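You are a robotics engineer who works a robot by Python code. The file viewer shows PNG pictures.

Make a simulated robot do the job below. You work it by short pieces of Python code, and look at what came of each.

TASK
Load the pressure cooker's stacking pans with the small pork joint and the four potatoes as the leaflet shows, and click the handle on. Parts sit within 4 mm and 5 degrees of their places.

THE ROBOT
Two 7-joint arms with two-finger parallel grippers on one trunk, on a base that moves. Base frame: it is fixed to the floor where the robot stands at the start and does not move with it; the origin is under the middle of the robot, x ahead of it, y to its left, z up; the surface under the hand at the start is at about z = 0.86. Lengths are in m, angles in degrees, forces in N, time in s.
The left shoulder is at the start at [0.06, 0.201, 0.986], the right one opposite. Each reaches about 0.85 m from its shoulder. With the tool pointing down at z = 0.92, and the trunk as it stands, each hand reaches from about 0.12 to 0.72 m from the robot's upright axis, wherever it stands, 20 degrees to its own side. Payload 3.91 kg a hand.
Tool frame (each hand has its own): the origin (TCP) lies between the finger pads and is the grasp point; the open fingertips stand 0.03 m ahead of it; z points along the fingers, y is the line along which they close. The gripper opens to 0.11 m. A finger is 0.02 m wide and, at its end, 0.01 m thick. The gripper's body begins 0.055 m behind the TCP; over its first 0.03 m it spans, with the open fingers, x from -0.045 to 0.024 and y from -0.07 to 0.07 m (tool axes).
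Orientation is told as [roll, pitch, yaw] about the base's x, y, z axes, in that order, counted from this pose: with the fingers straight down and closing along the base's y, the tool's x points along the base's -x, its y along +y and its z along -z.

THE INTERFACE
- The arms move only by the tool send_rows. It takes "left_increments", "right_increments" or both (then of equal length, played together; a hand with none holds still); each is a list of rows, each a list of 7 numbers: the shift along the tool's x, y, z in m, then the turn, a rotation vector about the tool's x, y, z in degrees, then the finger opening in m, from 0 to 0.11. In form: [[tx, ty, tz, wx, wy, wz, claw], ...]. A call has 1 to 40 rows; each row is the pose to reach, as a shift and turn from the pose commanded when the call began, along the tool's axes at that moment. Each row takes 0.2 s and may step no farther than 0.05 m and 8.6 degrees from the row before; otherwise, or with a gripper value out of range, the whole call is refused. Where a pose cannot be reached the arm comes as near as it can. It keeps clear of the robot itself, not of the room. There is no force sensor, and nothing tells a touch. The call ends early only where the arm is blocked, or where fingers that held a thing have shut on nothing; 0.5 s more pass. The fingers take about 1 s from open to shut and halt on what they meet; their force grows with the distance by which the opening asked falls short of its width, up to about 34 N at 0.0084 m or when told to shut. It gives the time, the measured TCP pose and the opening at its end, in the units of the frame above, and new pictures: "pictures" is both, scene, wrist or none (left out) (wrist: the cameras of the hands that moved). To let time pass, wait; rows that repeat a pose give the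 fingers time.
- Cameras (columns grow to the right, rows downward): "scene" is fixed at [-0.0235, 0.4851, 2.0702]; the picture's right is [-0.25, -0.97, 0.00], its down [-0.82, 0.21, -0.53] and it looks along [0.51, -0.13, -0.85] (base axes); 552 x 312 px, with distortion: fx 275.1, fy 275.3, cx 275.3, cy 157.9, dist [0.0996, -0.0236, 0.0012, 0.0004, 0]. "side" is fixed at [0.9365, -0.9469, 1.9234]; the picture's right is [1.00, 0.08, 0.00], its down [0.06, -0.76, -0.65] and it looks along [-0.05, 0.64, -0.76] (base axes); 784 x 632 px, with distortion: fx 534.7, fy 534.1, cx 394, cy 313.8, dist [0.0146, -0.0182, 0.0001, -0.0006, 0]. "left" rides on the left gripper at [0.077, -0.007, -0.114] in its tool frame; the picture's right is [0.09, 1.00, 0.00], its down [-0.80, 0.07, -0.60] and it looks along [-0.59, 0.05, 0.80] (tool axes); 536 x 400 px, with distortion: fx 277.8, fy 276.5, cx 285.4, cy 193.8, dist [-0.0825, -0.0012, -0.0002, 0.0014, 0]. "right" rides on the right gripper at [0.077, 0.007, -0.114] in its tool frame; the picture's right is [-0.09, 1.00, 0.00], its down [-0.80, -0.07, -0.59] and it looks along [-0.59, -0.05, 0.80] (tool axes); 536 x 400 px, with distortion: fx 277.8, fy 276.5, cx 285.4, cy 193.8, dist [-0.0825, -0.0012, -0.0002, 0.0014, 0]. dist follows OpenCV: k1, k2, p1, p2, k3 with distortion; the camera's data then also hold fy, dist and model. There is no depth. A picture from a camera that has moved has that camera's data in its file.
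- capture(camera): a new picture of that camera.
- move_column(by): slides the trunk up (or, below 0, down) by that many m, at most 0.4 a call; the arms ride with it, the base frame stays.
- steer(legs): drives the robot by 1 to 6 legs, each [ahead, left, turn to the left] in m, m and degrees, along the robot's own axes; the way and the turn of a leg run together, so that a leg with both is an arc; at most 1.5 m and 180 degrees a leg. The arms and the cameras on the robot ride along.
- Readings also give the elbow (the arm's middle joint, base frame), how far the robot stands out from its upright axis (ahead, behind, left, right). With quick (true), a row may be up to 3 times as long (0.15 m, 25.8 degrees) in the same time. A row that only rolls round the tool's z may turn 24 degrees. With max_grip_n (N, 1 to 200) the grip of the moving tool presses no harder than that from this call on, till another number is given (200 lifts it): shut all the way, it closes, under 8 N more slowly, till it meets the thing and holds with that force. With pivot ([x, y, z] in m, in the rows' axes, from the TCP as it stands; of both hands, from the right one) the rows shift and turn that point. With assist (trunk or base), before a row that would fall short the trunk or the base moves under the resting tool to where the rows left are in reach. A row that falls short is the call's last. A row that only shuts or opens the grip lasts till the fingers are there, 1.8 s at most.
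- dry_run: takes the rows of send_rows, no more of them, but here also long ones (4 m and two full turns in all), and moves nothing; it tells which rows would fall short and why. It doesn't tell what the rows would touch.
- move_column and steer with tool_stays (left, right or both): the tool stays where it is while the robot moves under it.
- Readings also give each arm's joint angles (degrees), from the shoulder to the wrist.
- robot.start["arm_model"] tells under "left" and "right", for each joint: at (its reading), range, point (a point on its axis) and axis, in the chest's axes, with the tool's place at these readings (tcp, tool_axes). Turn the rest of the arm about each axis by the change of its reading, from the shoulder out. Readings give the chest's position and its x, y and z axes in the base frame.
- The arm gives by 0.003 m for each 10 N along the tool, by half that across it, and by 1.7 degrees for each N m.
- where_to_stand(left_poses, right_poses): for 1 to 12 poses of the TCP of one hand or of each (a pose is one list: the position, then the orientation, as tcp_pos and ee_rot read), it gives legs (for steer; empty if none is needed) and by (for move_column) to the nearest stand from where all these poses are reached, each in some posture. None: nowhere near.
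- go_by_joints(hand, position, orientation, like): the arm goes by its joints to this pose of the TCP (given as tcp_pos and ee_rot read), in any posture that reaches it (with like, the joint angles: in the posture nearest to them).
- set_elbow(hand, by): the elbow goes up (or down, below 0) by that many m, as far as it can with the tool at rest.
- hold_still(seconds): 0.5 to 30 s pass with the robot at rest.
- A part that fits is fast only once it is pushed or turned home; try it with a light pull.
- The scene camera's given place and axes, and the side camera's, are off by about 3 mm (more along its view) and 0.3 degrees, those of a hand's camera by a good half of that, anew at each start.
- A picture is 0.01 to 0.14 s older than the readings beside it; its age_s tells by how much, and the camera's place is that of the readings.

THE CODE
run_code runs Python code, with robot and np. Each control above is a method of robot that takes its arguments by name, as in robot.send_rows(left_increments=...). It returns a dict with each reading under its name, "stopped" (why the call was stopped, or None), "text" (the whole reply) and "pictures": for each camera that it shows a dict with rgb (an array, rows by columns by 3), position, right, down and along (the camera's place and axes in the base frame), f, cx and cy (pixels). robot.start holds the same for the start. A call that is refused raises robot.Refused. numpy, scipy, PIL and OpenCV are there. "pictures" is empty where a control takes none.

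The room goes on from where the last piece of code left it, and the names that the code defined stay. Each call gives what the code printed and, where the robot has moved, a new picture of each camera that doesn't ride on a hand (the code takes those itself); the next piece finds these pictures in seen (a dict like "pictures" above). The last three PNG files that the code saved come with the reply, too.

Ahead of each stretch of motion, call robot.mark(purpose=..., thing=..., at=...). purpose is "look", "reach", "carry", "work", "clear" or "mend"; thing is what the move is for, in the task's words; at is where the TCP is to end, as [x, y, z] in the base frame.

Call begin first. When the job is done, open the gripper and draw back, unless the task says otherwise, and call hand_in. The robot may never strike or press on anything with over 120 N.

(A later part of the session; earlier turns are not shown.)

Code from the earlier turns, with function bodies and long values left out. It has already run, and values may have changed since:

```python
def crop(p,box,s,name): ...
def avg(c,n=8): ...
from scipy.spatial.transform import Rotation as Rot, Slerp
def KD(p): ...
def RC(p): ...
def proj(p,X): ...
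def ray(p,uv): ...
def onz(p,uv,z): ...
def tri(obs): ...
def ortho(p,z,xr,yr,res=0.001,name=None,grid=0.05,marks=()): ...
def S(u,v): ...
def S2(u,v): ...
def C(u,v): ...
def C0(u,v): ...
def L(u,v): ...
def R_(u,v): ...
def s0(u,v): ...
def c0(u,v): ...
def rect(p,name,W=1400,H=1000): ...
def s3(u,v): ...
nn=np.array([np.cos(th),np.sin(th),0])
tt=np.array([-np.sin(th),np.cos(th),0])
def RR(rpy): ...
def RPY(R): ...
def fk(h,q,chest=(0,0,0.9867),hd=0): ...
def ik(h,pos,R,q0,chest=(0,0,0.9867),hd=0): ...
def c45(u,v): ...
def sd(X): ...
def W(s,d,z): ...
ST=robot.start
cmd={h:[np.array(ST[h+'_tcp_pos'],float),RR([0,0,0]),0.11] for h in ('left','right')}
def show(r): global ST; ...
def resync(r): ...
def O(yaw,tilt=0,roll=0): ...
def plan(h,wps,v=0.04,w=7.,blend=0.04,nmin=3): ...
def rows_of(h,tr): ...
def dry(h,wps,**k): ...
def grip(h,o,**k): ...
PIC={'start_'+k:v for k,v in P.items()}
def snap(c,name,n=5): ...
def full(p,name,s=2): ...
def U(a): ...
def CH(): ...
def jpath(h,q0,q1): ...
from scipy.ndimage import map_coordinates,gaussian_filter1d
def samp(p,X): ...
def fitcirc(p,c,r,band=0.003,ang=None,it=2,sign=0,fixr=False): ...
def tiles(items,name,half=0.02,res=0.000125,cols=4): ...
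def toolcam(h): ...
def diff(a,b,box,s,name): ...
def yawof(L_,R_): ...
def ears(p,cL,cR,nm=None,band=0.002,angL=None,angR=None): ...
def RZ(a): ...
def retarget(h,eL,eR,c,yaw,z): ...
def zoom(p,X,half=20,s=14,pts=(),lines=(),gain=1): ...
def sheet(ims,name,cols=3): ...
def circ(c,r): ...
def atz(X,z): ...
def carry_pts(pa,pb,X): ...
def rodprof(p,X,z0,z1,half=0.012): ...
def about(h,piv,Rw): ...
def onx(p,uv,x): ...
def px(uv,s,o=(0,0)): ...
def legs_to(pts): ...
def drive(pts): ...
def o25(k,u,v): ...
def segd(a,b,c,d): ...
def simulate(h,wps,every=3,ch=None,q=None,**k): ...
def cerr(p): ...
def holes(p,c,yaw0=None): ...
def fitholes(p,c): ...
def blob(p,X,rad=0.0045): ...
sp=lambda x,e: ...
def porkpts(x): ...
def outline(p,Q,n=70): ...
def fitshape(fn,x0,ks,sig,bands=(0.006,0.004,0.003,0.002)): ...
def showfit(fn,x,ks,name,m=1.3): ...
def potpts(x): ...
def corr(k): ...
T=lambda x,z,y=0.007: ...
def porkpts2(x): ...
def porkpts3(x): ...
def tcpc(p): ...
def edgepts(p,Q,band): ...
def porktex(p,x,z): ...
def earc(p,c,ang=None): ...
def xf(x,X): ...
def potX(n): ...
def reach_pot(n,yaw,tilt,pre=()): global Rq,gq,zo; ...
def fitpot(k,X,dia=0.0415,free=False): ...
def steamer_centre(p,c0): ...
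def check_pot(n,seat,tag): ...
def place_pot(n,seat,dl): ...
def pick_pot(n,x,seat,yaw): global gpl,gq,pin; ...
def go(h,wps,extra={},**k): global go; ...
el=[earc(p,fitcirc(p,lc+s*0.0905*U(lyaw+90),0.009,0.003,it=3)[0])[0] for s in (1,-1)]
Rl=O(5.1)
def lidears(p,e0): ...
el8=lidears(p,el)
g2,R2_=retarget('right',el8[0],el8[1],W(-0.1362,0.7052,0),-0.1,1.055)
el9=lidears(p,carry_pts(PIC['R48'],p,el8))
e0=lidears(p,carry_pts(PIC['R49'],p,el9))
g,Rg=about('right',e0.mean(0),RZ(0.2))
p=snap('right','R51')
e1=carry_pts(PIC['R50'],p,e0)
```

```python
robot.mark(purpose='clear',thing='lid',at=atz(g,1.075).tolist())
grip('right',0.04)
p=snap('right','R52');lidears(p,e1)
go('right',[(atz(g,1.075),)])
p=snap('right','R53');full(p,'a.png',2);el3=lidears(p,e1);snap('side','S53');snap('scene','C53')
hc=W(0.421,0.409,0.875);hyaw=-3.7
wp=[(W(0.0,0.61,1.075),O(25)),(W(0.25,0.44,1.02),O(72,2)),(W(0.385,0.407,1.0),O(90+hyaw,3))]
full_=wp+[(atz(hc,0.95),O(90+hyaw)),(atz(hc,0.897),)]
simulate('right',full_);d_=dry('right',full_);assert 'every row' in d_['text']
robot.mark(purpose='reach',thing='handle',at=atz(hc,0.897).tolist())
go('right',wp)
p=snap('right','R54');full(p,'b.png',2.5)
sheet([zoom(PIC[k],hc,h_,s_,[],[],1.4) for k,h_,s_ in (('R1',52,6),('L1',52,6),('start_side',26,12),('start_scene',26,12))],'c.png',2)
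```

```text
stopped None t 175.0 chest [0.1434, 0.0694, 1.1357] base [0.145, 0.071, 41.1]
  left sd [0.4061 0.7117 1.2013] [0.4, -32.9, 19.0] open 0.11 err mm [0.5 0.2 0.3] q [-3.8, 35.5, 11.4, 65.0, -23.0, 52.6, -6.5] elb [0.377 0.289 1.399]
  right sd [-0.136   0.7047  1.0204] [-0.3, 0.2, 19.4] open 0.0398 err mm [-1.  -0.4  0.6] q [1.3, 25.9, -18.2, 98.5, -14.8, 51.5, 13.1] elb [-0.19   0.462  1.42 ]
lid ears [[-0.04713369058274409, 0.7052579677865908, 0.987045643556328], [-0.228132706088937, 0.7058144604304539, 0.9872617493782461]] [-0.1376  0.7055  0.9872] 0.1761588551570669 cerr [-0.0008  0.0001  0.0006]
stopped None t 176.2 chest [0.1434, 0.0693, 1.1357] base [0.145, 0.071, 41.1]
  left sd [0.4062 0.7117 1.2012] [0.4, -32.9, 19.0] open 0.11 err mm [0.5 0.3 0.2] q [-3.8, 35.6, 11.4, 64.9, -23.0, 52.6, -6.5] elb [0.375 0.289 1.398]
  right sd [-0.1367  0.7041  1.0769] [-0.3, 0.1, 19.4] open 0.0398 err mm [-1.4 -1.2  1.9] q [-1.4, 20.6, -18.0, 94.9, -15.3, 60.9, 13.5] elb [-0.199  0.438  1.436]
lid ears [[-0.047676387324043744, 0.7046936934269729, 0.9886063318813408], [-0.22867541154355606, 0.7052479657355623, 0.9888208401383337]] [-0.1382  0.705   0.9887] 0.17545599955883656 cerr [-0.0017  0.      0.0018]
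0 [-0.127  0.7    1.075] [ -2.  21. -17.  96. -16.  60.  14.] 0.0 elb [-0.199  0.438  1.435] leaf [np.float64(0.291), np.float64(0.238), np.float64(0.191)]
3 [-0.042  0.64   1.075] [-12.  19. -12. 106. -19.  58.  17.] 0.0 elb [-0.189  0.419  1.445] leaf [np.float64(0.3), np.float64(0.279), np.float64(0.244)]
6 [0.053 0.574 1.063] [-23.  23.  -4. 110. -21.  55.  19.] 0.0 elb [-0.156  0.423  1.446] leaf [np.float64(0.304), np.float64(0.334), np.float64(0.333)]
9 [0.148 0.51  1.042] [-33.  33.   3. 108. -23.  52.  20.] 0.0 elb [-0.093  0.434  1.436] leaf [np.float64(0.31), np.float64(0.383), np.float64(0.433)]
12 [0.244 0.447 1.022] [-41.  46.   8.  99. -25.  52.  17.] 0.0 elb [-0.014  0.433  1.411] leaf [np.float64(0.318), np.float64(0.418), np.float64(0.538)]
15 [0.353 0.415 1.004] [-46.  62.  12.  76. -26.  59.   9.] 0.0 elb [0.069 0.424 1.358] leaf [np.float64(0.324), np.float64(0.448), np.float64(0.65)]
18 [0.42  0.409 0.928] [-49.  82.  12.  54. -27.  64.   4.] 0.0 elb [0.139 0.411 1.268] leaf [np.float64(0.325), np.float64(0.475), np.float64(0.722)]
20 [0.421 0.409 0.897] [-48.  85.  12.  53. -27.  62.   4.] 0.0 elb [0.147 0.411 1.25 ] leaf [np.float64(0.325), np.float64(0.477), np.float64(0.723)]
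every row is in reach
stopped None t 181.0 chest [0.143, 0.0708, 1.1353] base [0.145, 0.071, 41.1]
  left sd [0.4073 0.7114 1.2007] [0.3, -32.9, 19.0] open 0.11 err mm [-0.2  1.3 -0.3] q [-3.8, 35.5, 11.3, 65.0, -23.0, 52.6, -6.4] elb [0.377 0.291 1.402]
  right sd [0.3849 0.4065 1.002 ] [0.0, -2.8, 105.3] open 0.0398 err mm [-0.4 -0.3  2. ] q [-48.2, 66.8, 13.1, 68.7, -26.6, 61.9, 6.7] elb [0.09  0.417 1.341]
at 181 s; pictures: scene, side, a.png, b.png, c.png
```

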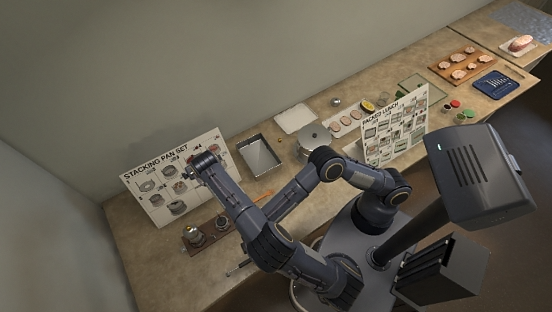

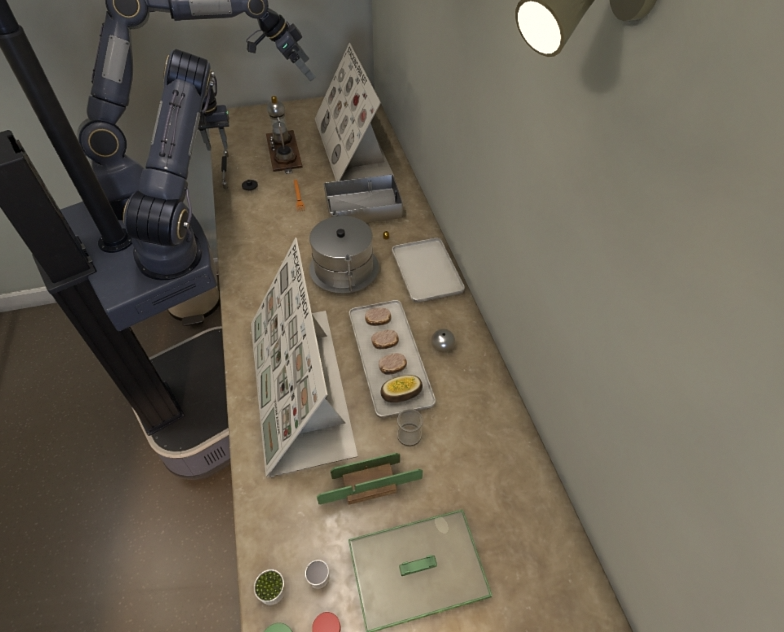

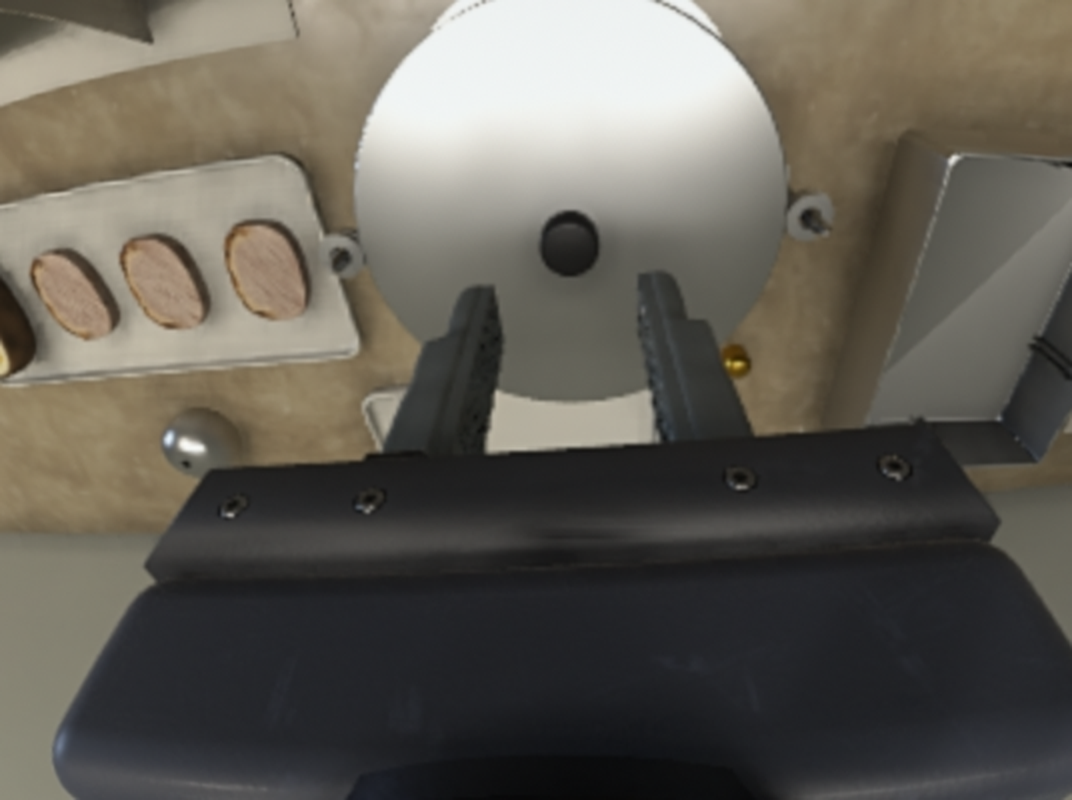

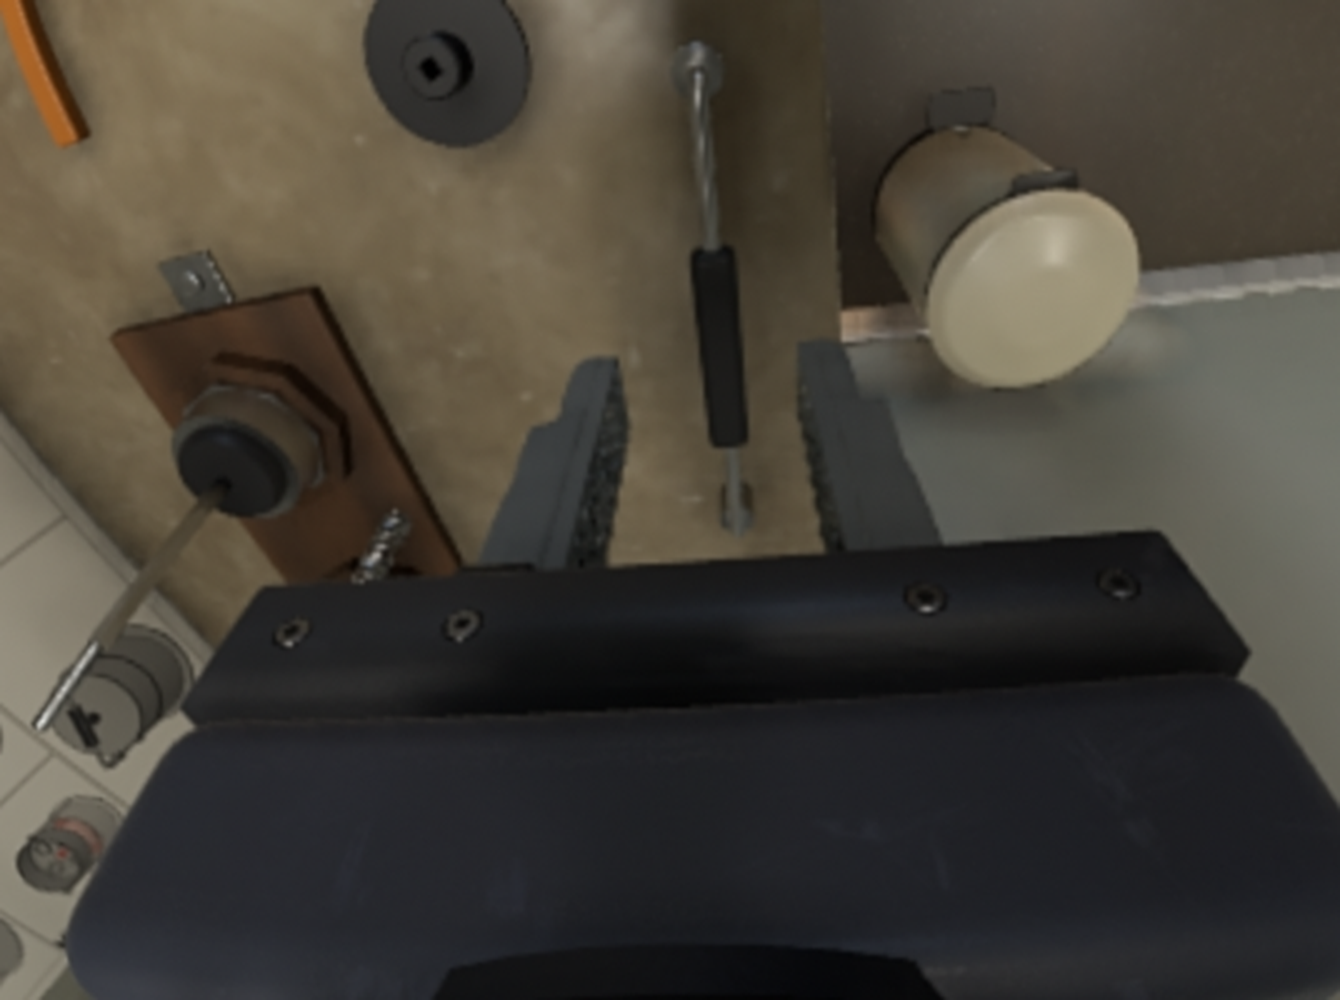

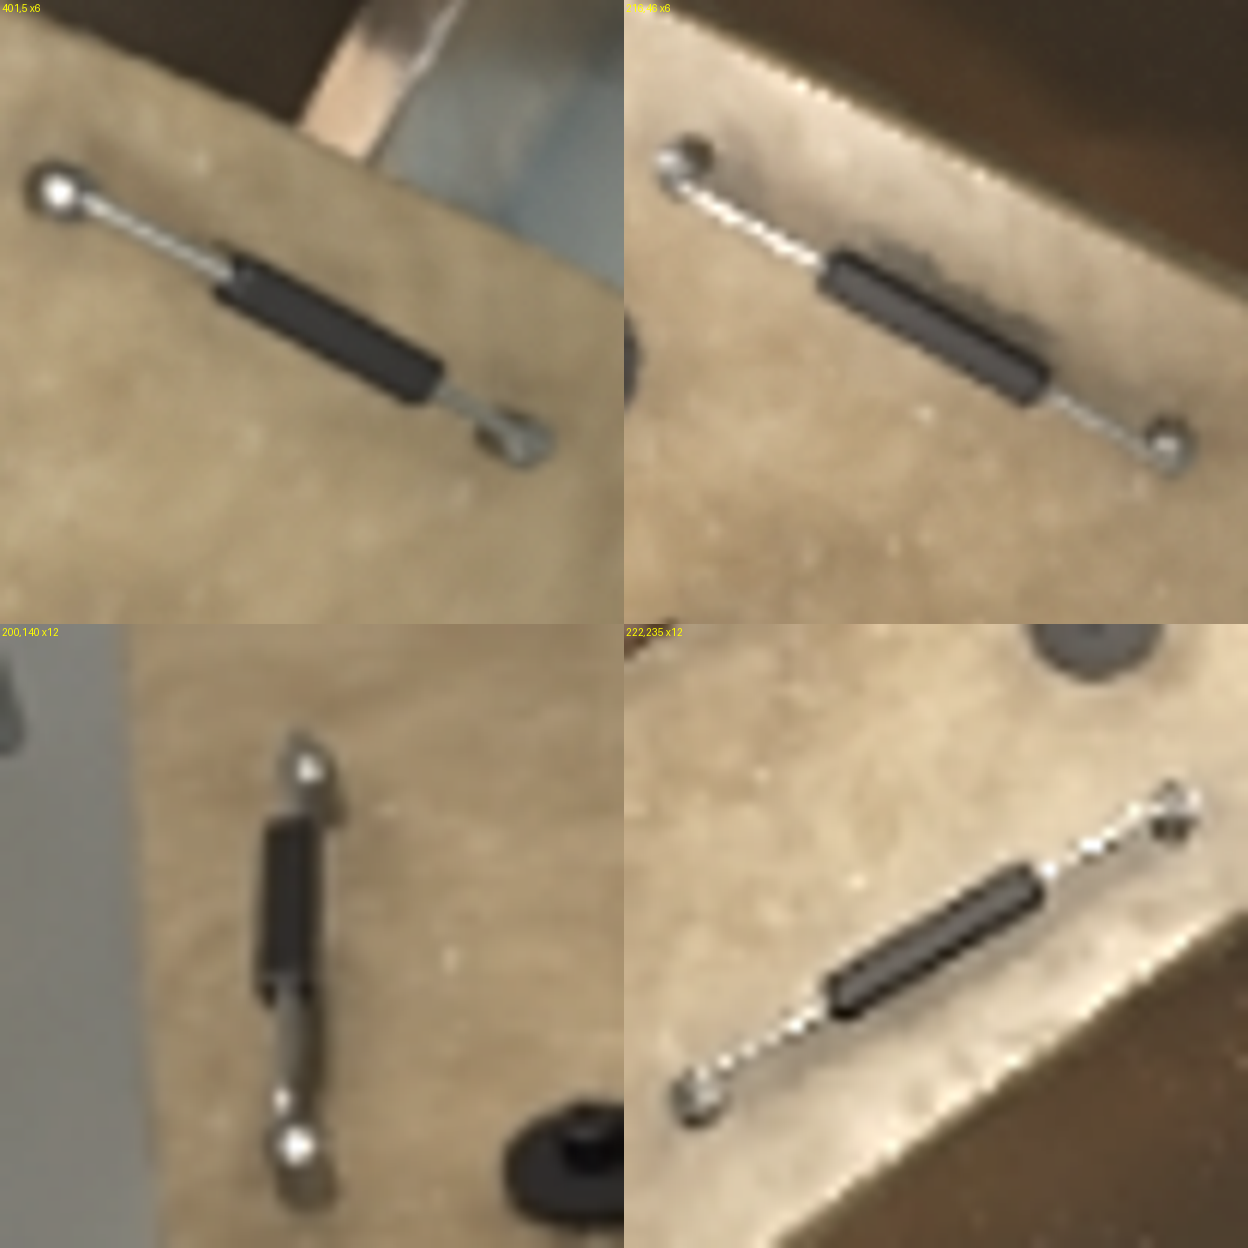

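```python
def boxpts(x): return porkpts([x[0],x[1],x[2],x[3]+90,x[4],x[5],x[6],0.08,0.3])
def edge_dark(p,Q,band):
    Y,N=outline(p,Q,100);o=np.linspace(-band,band,41);G=Y[:,None]+N[:,None]*o[None,:,None]
    I=map_coordinates(p['rgb'].astype(float)[...,0],[G[...,1],G[...,0]],order=3,mode='nearest');k=np.gradient(I,axis=1).argmax(1);ok=(k>0)&(k<40)
    return G[np.arange(len(k)),k][ok]
_ep2=edgepts;edgepts=edge_dark
ks=['R54','R1','L1',corr('start_side'),corr('start_scene')]
xb,e=fitshape(boxpts,[0.421,0.408,0.887,-3.7,0.075,0.016,0.012],ks,[.01,.01,.01,5,.01,.005,.005],bands=(0.004,0.003,0.002));print(xb,e)
showfit(boxpts,xb,ks,'a.png',1.15)
p=PIC['R54'];hc=W(*xb[:3]);hyaw=xb[3]
sk=[hc+s*0.0905*U(90+hyaw) for s in (1,-1)]
sheet([zoom(p,atz(s,0.87),20,12,[atz(s,0.86),atz(s,0.876)],[circ(atz(s,0.86),0.008),circ(atz(s,0.876),0.008)],2) for s in sk],'b.png');print(sd(cerr(p)))
```

```text
[ 0.4232  0.4095  0.889  -3.7339  0.0755  0.0147  0.0096] 0.30253296695367027
[ 0.001  -0.0005  0.0023]
at 181 s; pictures: a.png, b.png
```

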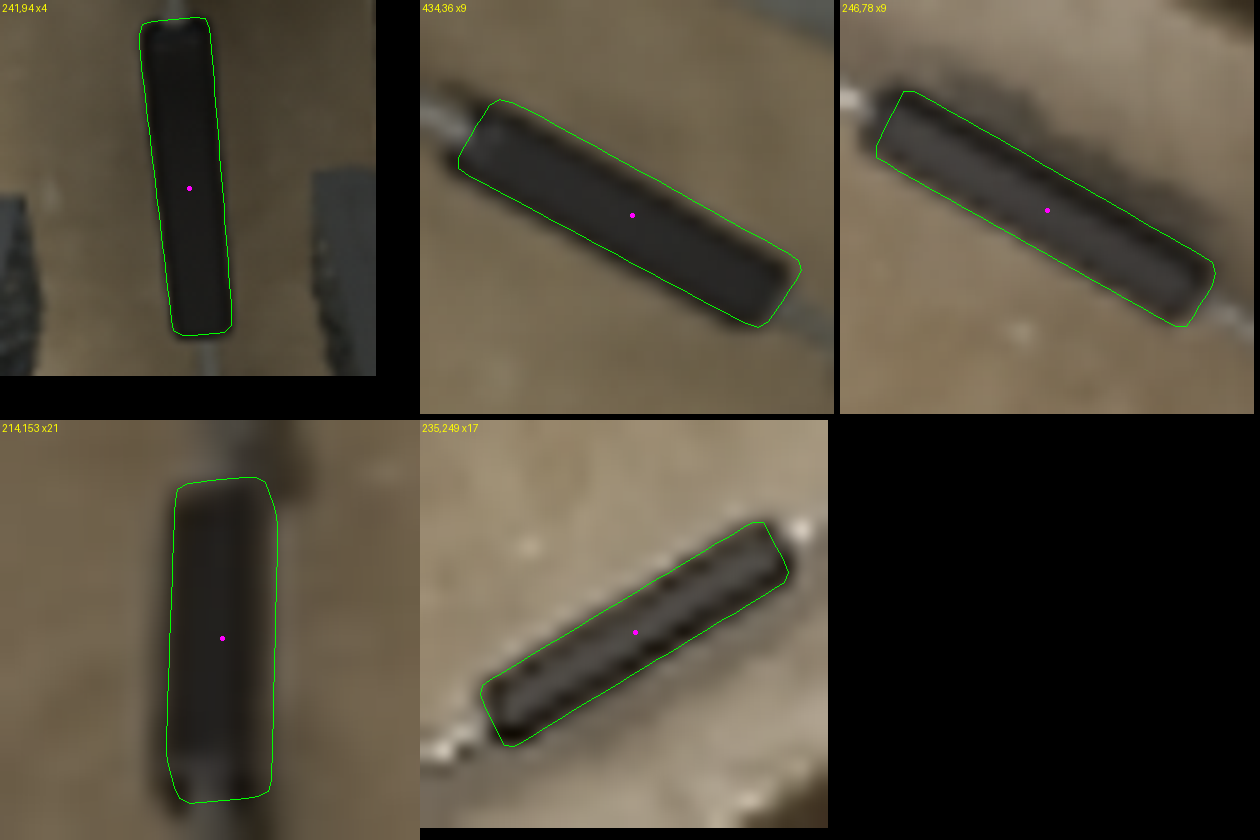

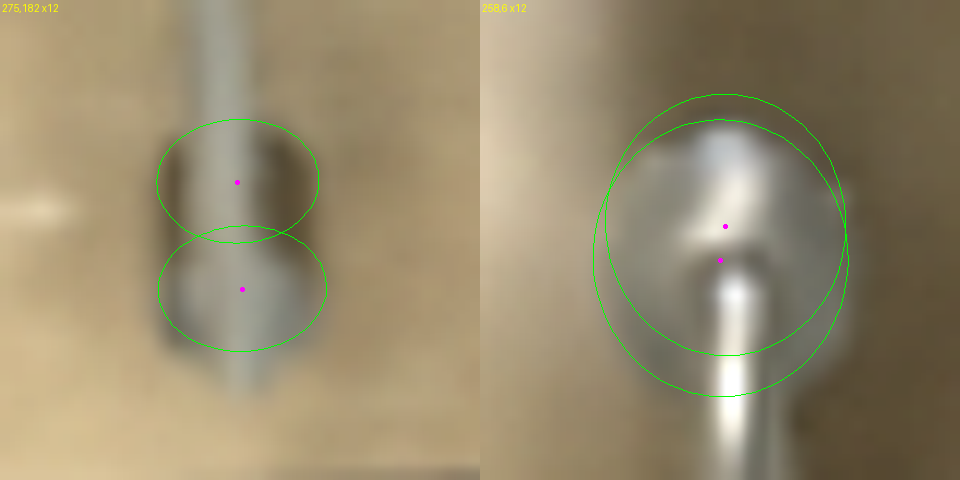

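```python
Rh=O(90+hyaw)
g=atz(hc-cerr(p),0.911)
go('right',[(atz(g,0.955),Rh),(g,)],v=0.025,blend=0.02)
p=snap('right','R55')
grip('right',0.0,max_grip_n=200)
p=snap('right','R56');full(p,'a.png',2.5);snap('side','S56')
for k in ('R55','R56'):
    q=PIC[k];fn=lambda x:boxpts([x[0],x[1],0.889+cerr(q)[2]-0.001,x[2],*xb[4:]])
    edgepts=lambda p,Q,b:(lambda E:E[E[:,1]<212])(edge_dark(p,Q,b))
    x,e=fitshape(fn,[xb[0],xb[1],hyaw],[k],[.01,.01,3],bands=(0.002,0.0015));print(k,x,e,Rh.T@(W(x[0],x[1],0.889)-tcpc(q)),sd(cerr(q)))
    if k=='R55': showfit(fn,x,['R55','R56'],'b.png',1.1)
```

```text
stopped None t 182.7 chest [0.143, 0.071, 1.1353] base [0.145, 0.071, 41.1]
  left sd [0.4073 0.7114 1.2008] [0.3, -32.9, 19.0] open 0.11 err mm [-0.2  1.2 -0.2] q [-3.9, 35.5, 11.3, 65.0, -23.0, 52.6, -6.4] elb [0.375 0.288 1.398]
  right sd [0.4215 0.4103 0.9109] [-0.1, 0.0, 105.6] open 0.0398 err mm [ 0.5 -0.6 -0.1] q [-48.6, 82.8, 11.6, 54.2, -27.0, 62.5, 4.0] elb [0.141 0.412 1.263]
stopped None t 183.7 chest [0.1429, 0.071, 1.1353] base [0.145, 0.071, 41.1]
  left sd [0.4073 0.7113 1.2008] [0.3, -32.9, 19.0] open 0.11 err mm [-0.3  1.2 -0.2] q [-3.9, 35.5, 11.3, 65.0, -23.0, 52.6, -6.4] elb [0.378 0.287 1.4  ]
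  right sd [0.4215 0.4098 0.9111] [0.0, 0.1, 105.6] open 0.0151 err mm [-0.  -0.7  0.1] q [-48.7, 82.9, 11.6, 54.1, -27.0, 62.6, 3.9] elb [0.141 0.408 1.262]
R55 [ 0.4225  0.4099 -3.9074] 0.39482808664905633 [-0.0013  0.0021  0.0228] [-0.0011  0.0018  0.0008]
R56 [ 0.4225  0.4111 -3.9314] 0.3870552882207505 [-0.0011  0.0005  0.0231] [-0.0009  0.0015  0.0011]
at 184 s; pictures: scene, side, a.png, b.png
```

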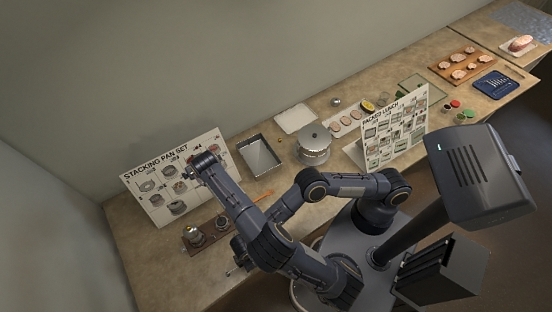

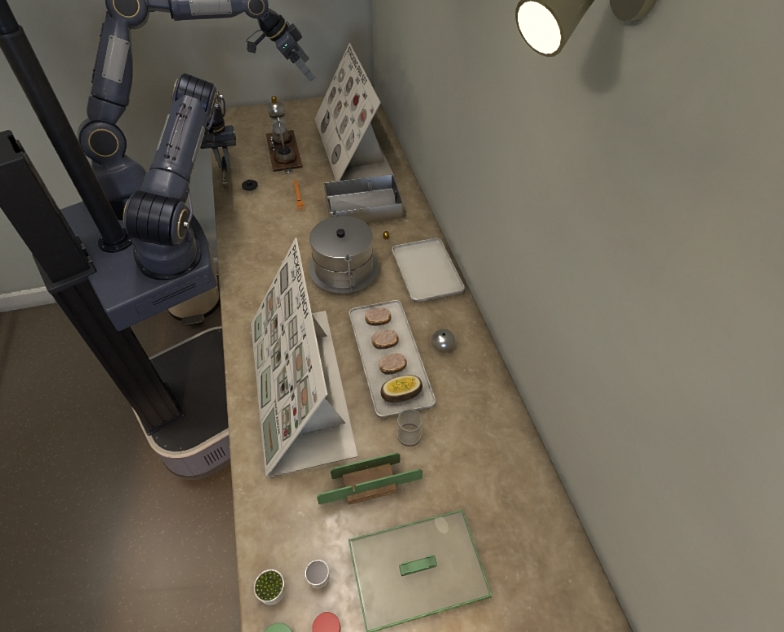

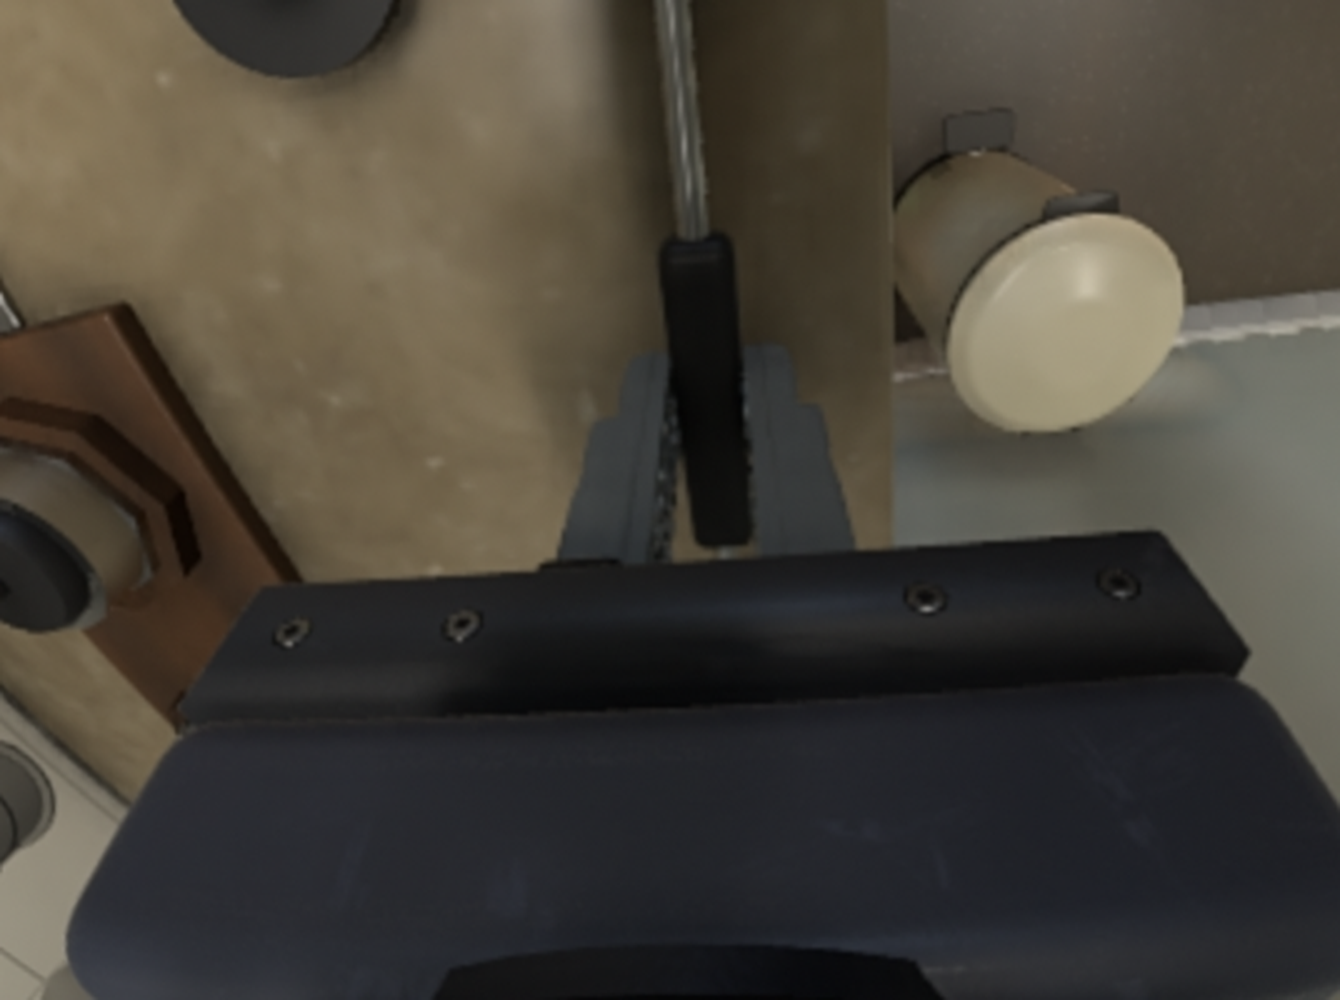

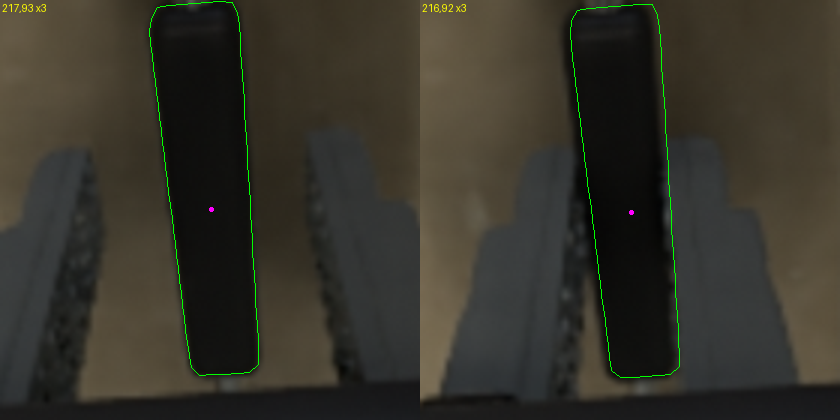

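```python
hin=W(x[0],x[1],0.889+cerr(PIC['R56'])[2]-0.001);hy=x[2]
SK=np.array([hin+s*0.0905*U(90+hy)+[0,0,-0.029] for s in (1,-1)])
g2=W(-0.1368,0.7053,1.063);R2_=O(90.1)
wp=[(atz(g,0.965),),(W(0.25,0.46,1.04),),(W(0.0,0.63,1.095),R2_),(atz(g2,1.09),),(g2,)]
d_=dry('right',wp,v=0.035);assert 'every row' in d_['text']
robot.mark(purpose='carry',thing='handle',at=atz(g2,1.038).tolist())
go('right',wp,v=0.035,blend=0.025)
p=snap('right','R57');full(p,'a.png',2);snap('side','S57');snap('scene','C57')
sk=carry_pts(PIC['R56'],p,SK);print('sockets',sd(sk).tolist(),yawof(*sk),sd(cerr(p)))
q=PIC['R53'];c53,r53,e,m=fitcirc(q,el3.mean(0),0.0815,0.003,ang=np.r_[np.arange(40,80,3),np.arange(100,150,3),np.arange(210,260,3),np.arange(280,320,3),np.arange(-15,15,3)],it=3);print('lid53',sd(c53),r53,e,m)
c,rr,e,m=fitcirc(p,atz(c53,0.9865+cerr(p)[2]),0.0815,0.004,ang=np.r_[np.arange(-50,40,3),np.arange(140,230,3)],it=3);print('lid57',sd(c),rr,e,m)
sheet([zoom(PIC[corr(k)],atz(s,1.005),h_,s_,[s,atz(s,0.987)],[],1.5) for k,h_,s_ in (('S57',15,16),('C57',10,24)) for s in sk],'b.png',2)
diff(PIC['R56'],p,(220,0,350,230),3,'c.png')
```

```text
every row is in reach
stopped None t 189.6 chest [0.1438, 0.0681, 1.1354] base [0.145, 0.071, 41.1]
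  left sd [0.4054 0.712  1.2   ] [0.3, -32.9, 19.0] open 0.11 err mm [ 1.  -0.3 -1. ] q [-3.8, 35.6, 11.3, 65.1, -23.0, 52.5, -6.5] elb [0.378 0.287 1.4  ]
  right sd [-0.1375  0.703   1.0637] [0.3, 0.2, 109.0] open 0.0151 err mm [-2.  -1.4  0.7] q [15.2, 20.9, 2.3, 95.9, -23.5, 60.8, -69.9] elb [-0.234  0.444  1.422]
sockets [[-0.04498093225602707, 0.7057512458045625, 1.012703379181199], [-0.2259771901377637, 0.7046738404494274, 1.0122631173174972]] -0.341057054389085 [-0.0002  0.0003  0.0013]
lid53 [-0.1383  0.7048  0.9887] 0.0807964916559905 0.00021490677701617444 56
lid57 [-0.1365  0.7059  0.9878] 0.0809332447458218 0.00029395991930036836 60
at 190 s; pictures: scene, side, a.png, b.png, c.png
```

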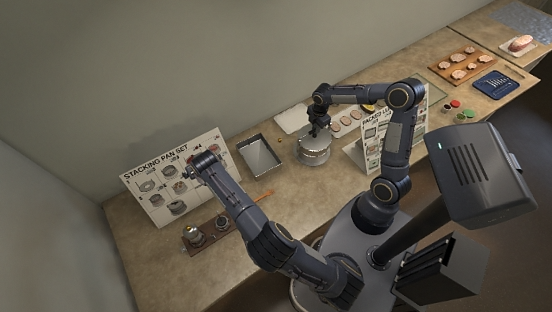

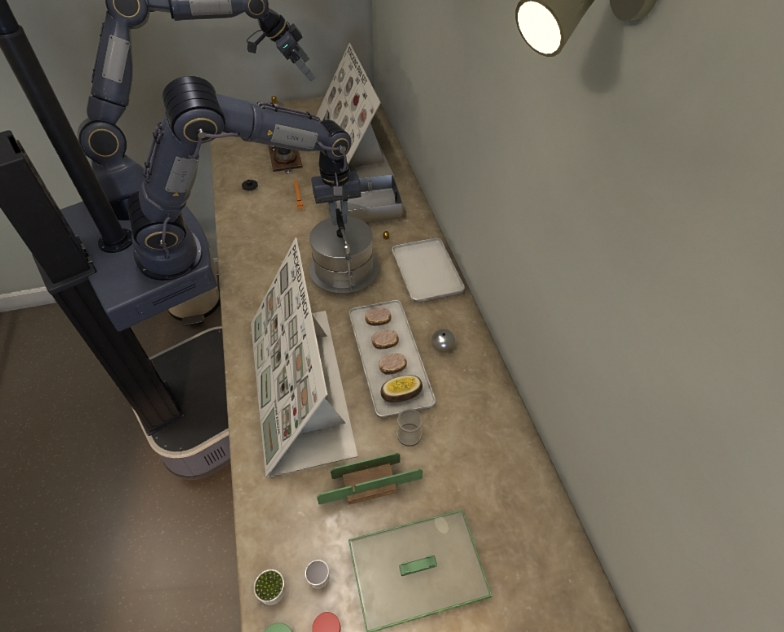

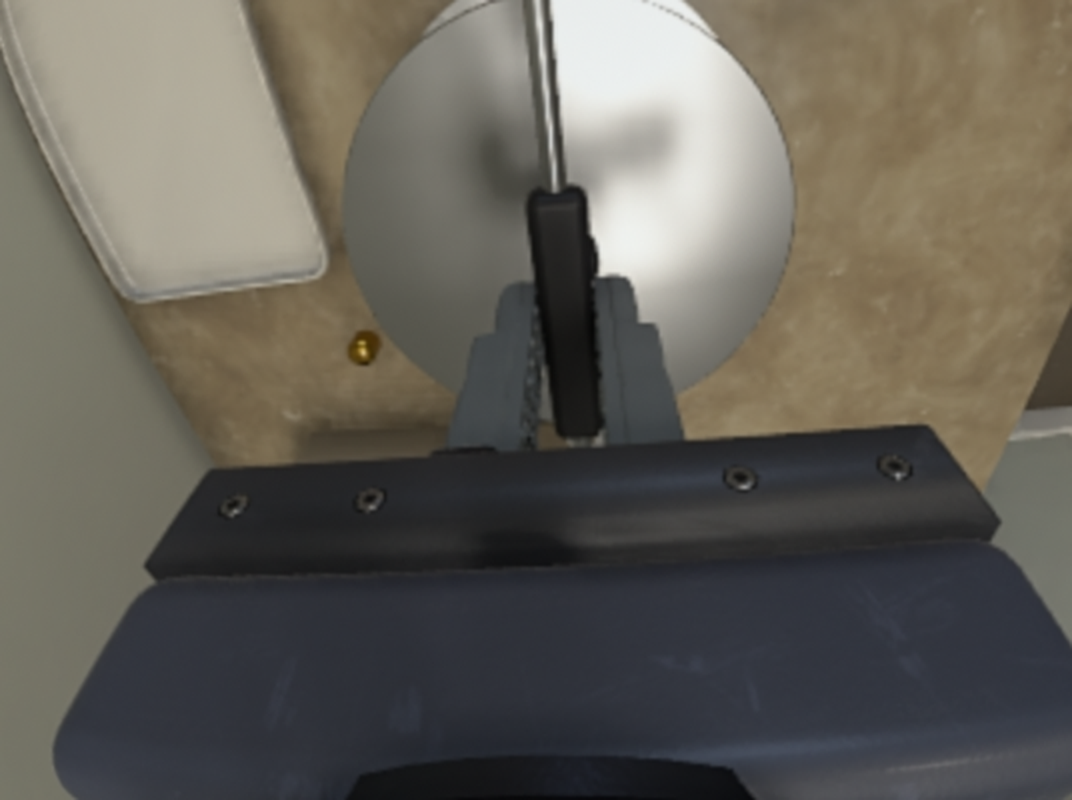

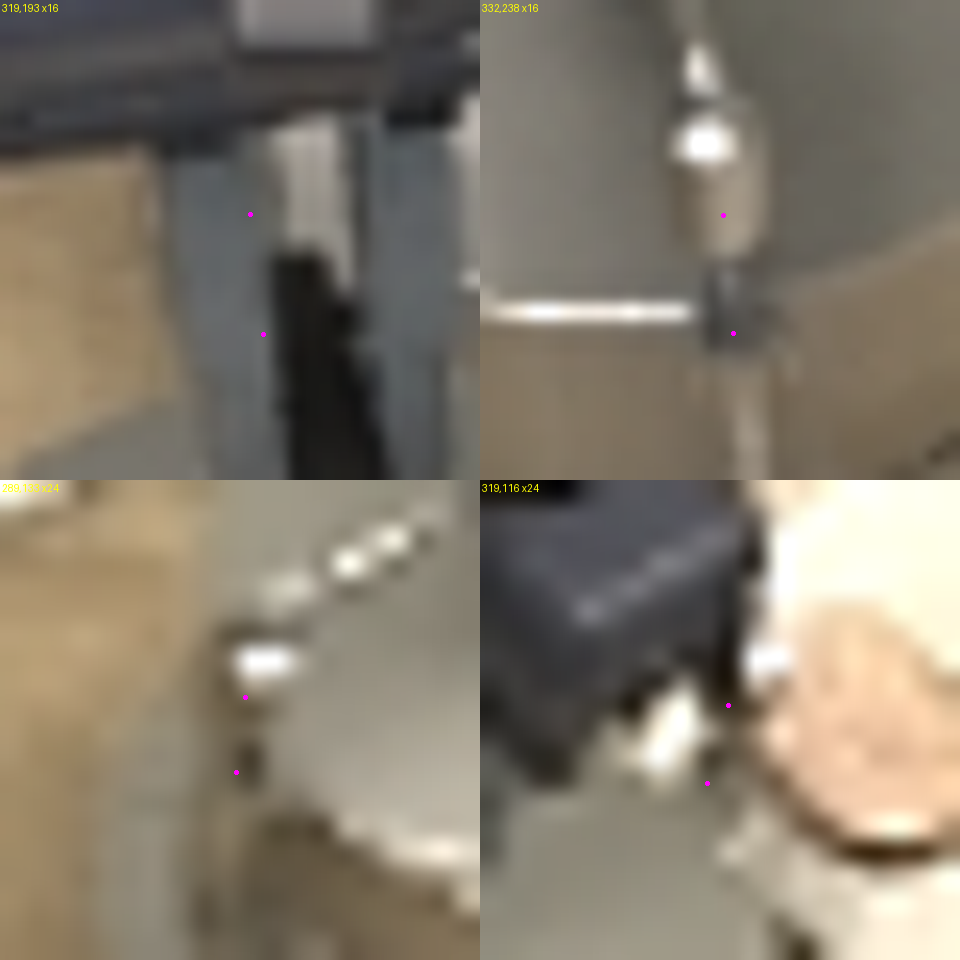

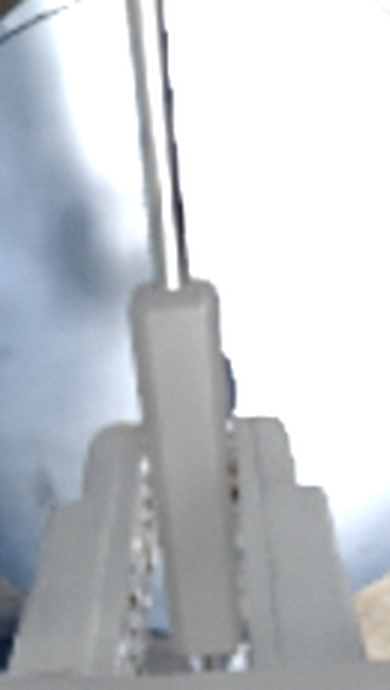

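```python
g,Rg=about('right',sk.mean(0),RZ(0.4));g=g+W(0,0.0008,0)
go('right',[(atz(g,1.057),Rg),(atz(g,1.042),)],v=0.008,blend=0.002)
ANG=np.r_[np.arange(-50,40,2),np.arange(140,230,2)]
def height(tag):
    p=snap('right','R'+tag);snap('side','S'+tag);snap('scene','C'+tag)
    c=atz(c53,0.9865)
    for _ in range(3):
        c,rr,e,m=fitcirc(p,c,0.0809,0.003,ang=ANG,it=3);c=p['position']+(c-p['position'])*0.08085/rr
    s=carry_pts(PIC['R56'],p,SK)
    print(tag,'socket bottoms over lid (mm)',(sd(s-c)*1000).round(1).tolist(),'yaw',round(yawof(*s),2),'lid',sd(c),'cerr',(sd(cerr(p))*1000).round(1));return p
PIC['tmp']=None;del PIC['tmp']
p=height('58');full(p,'a.png',2)
sheet([zoom(PIC[corr(k)],atz(s,1.0),h_,s_,[],[],1.5) for k,h_,s_,s in (('S58',15,16,sk[1]),('C58',10,24,sk[0]))],'b.png',2)
diff(PIC['R57'],p,(220,0,350,230),3,'c.png')
```

```text
stopped None t 190.9 chest [0.1438, 0.068, 1.1354] base [0.145, 0.071, 41.1]
  left sd [0.4053 0.712  1.2001] [0.3, -32.9, 19.0] open 0.11 err mm [ 1.  -0.4 -0.9] q [-3.8, 35.5, 11.3, 65.1, -23.0, 52.5, -6.5] elb [0.378 0.287 1.4  ]
  right sd [-0.1366  0.7052  1.0428] [0.3, 0.1, 109.6] open 0.0151 err mm [-1.  -0.1  0.8] q [15.7, 22.8, 1.9, 97.0, -24.2, 57.7, -69.8] elb [-0.229  0.458  1.418]
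58 socket bottoms over lid (mm) [[91.6, 0.2, 4.3], [-89.4, 0.2, 3.8]] yaw 0.01 lid [-0.1357  0.705   0.9869] cerr [ 0.7 -0.3  0.7]
at 191 s; pictures: scene, side, a.png, b.png, c.png
```

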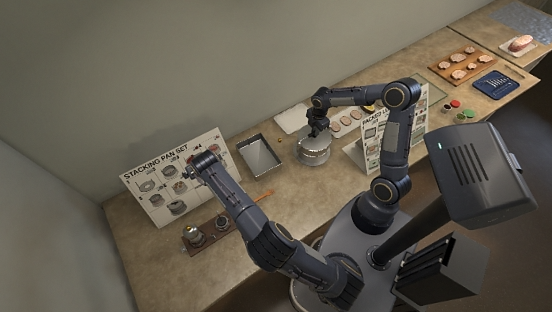

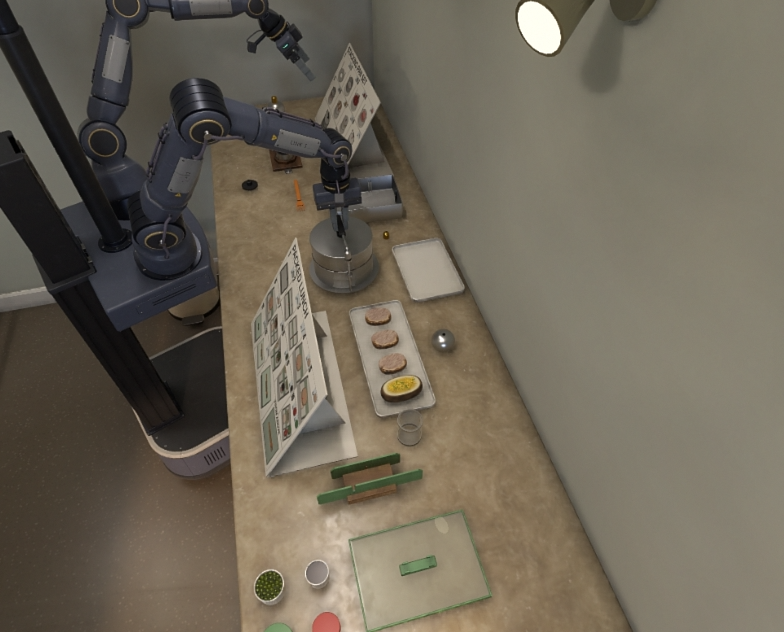

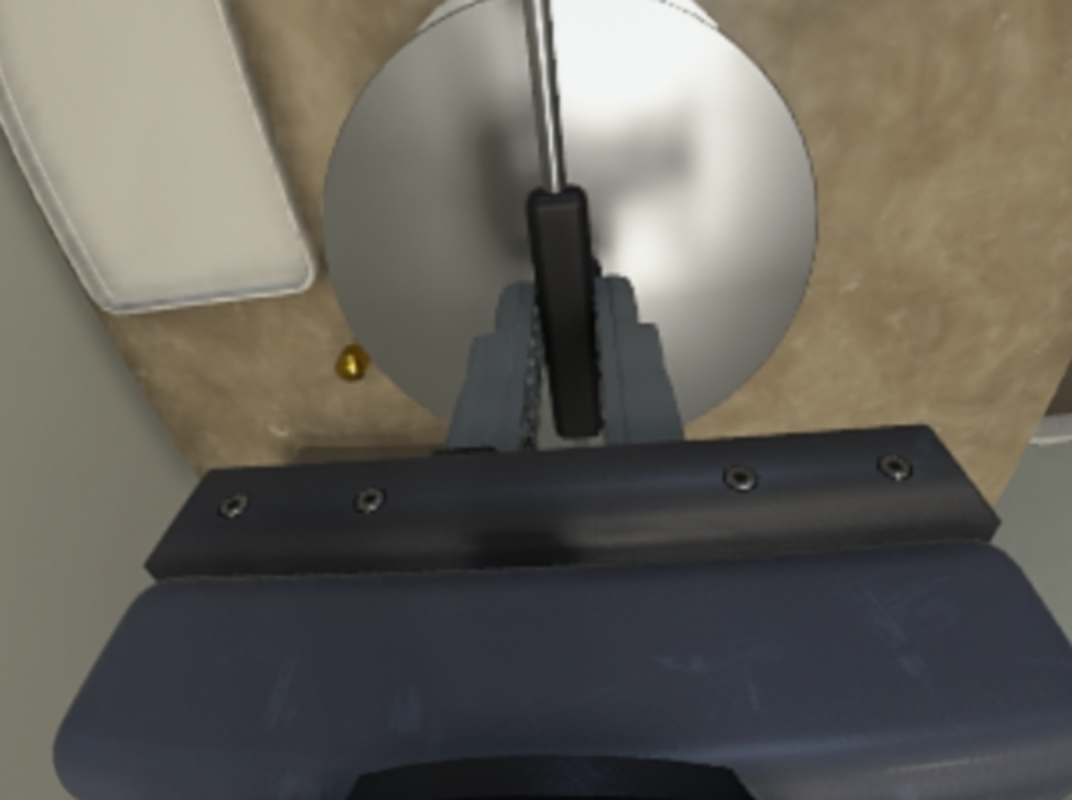

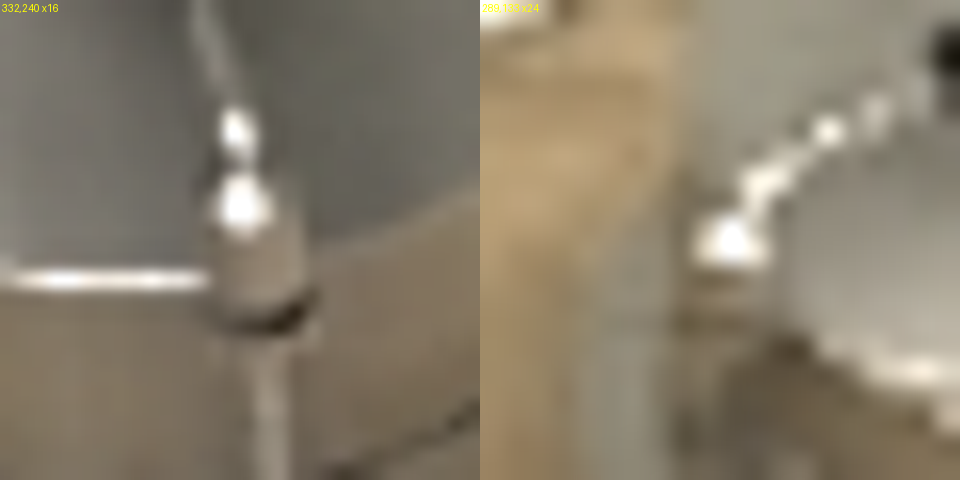

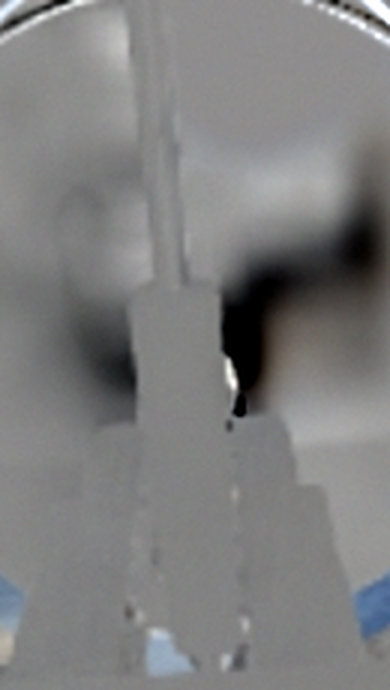

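```python
print(cmd['right'][0], sd(cmd['right'][0]), cmd['right'][2])
height('59')
```

```text
[0.712 0.102 1.042] [-0.1368  0.7061  1.042 ] 0.0
59 socket bottoms over lid (mm) [[91.6, 0.2, 4.2], [-89.4, 0.2, 3.7]] yaw 0.01 lid [-0.1358  0.705   0.987 ] cerr [ 0.7 -0.3  0.7]
at 191 s; pictures: none, as the robot has not moved
```

```python
robot.mark(purpose="work", thing="handle", at=[float(x) for x in atz(g,1.030)])
r=go('right',[(atz(g,1.030),Rg)],v=0.004)
print(r['text'] if isinstance(r,dict) else r)
p=height('60')
crop(PIC['S60'],(290,170,400,300),8,'c.png')
diff(PIC['R57'],p,(220,0,350,230),3,'d.png')
full(p,'f.png') if False else None
```

```text
stopped None t 192.2 chest [0.1428, 0.069, 1.1358] base [0.145, 0.0709, 41.1]
  left sd [0.407  0.7114 1.2001] [0.3, -32.9, 19.0] open 0.11 err mm [-0.1  1.  -0.9] q [-3.7, 35.8, 11.3, 64.9, -23.0, 52.5, -6.5] elb [0.376 0.291 1.399]
  right sd [-0.1377  0.7056  1.0409] [0.0, 0.1, 109.5] open 0.0151 err mm [-0.2 -1.  10.9] q [15.9, 23.3, 1.8, 97.0, -24.3, 56.9, -69.9] elb [-0.229  0.459  1.414]
clock: 192.2
left_tcp_pos: [0.5388, 0.6176, 1.2001]
left_ee_rot: [0.3, -32.9, 19.0]
left_opening: 0.11
left_joint angles: [-3.7, 35.8, 11.3, 64.9, -23.0, 52.5, -6.5]
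left_elbow: [0.1515, 0.4505, 1.3993]
right_tcp_pos: [0.7118, 0.101, 1.0409]
right_ee_rot: [0.0, 0.1, 109.5]
right_opening: 0.0151
right_joint angles: [15.9, 23.3, 1.8, 97.0, -24.3, 56.9, -69.9]
right_elbow: [0.509, -0.0658, 1.4144]
right joints allow a turn about the tool's z of: [310.0, -110.0]
trunk travel left (down, up): [-0.58, 0.01]
robot x, y, heading: [0.145, 0.0709, 41.1]
stands out: [0.706, 0.287, 0.357, 0.445]
chest position: [0.1428, 0.069, 1.1358]
chest axes: [[0.7536, 0.6573, -0.0007], [-0.6573, 0.7536, -0.0004], [0.0003, 0.0008, 1.0]]
60 socket bottoms over lid (mm) [[91.3, 0.1, 1.1], [-89.7, 0.3, 0.8]] yaw 0.06 lid [-0.1363  0.7064  0.9879] cerr [ 0.   0.1 10.7]
at 192 s; pictures: scene, side, c.png, d.png
```

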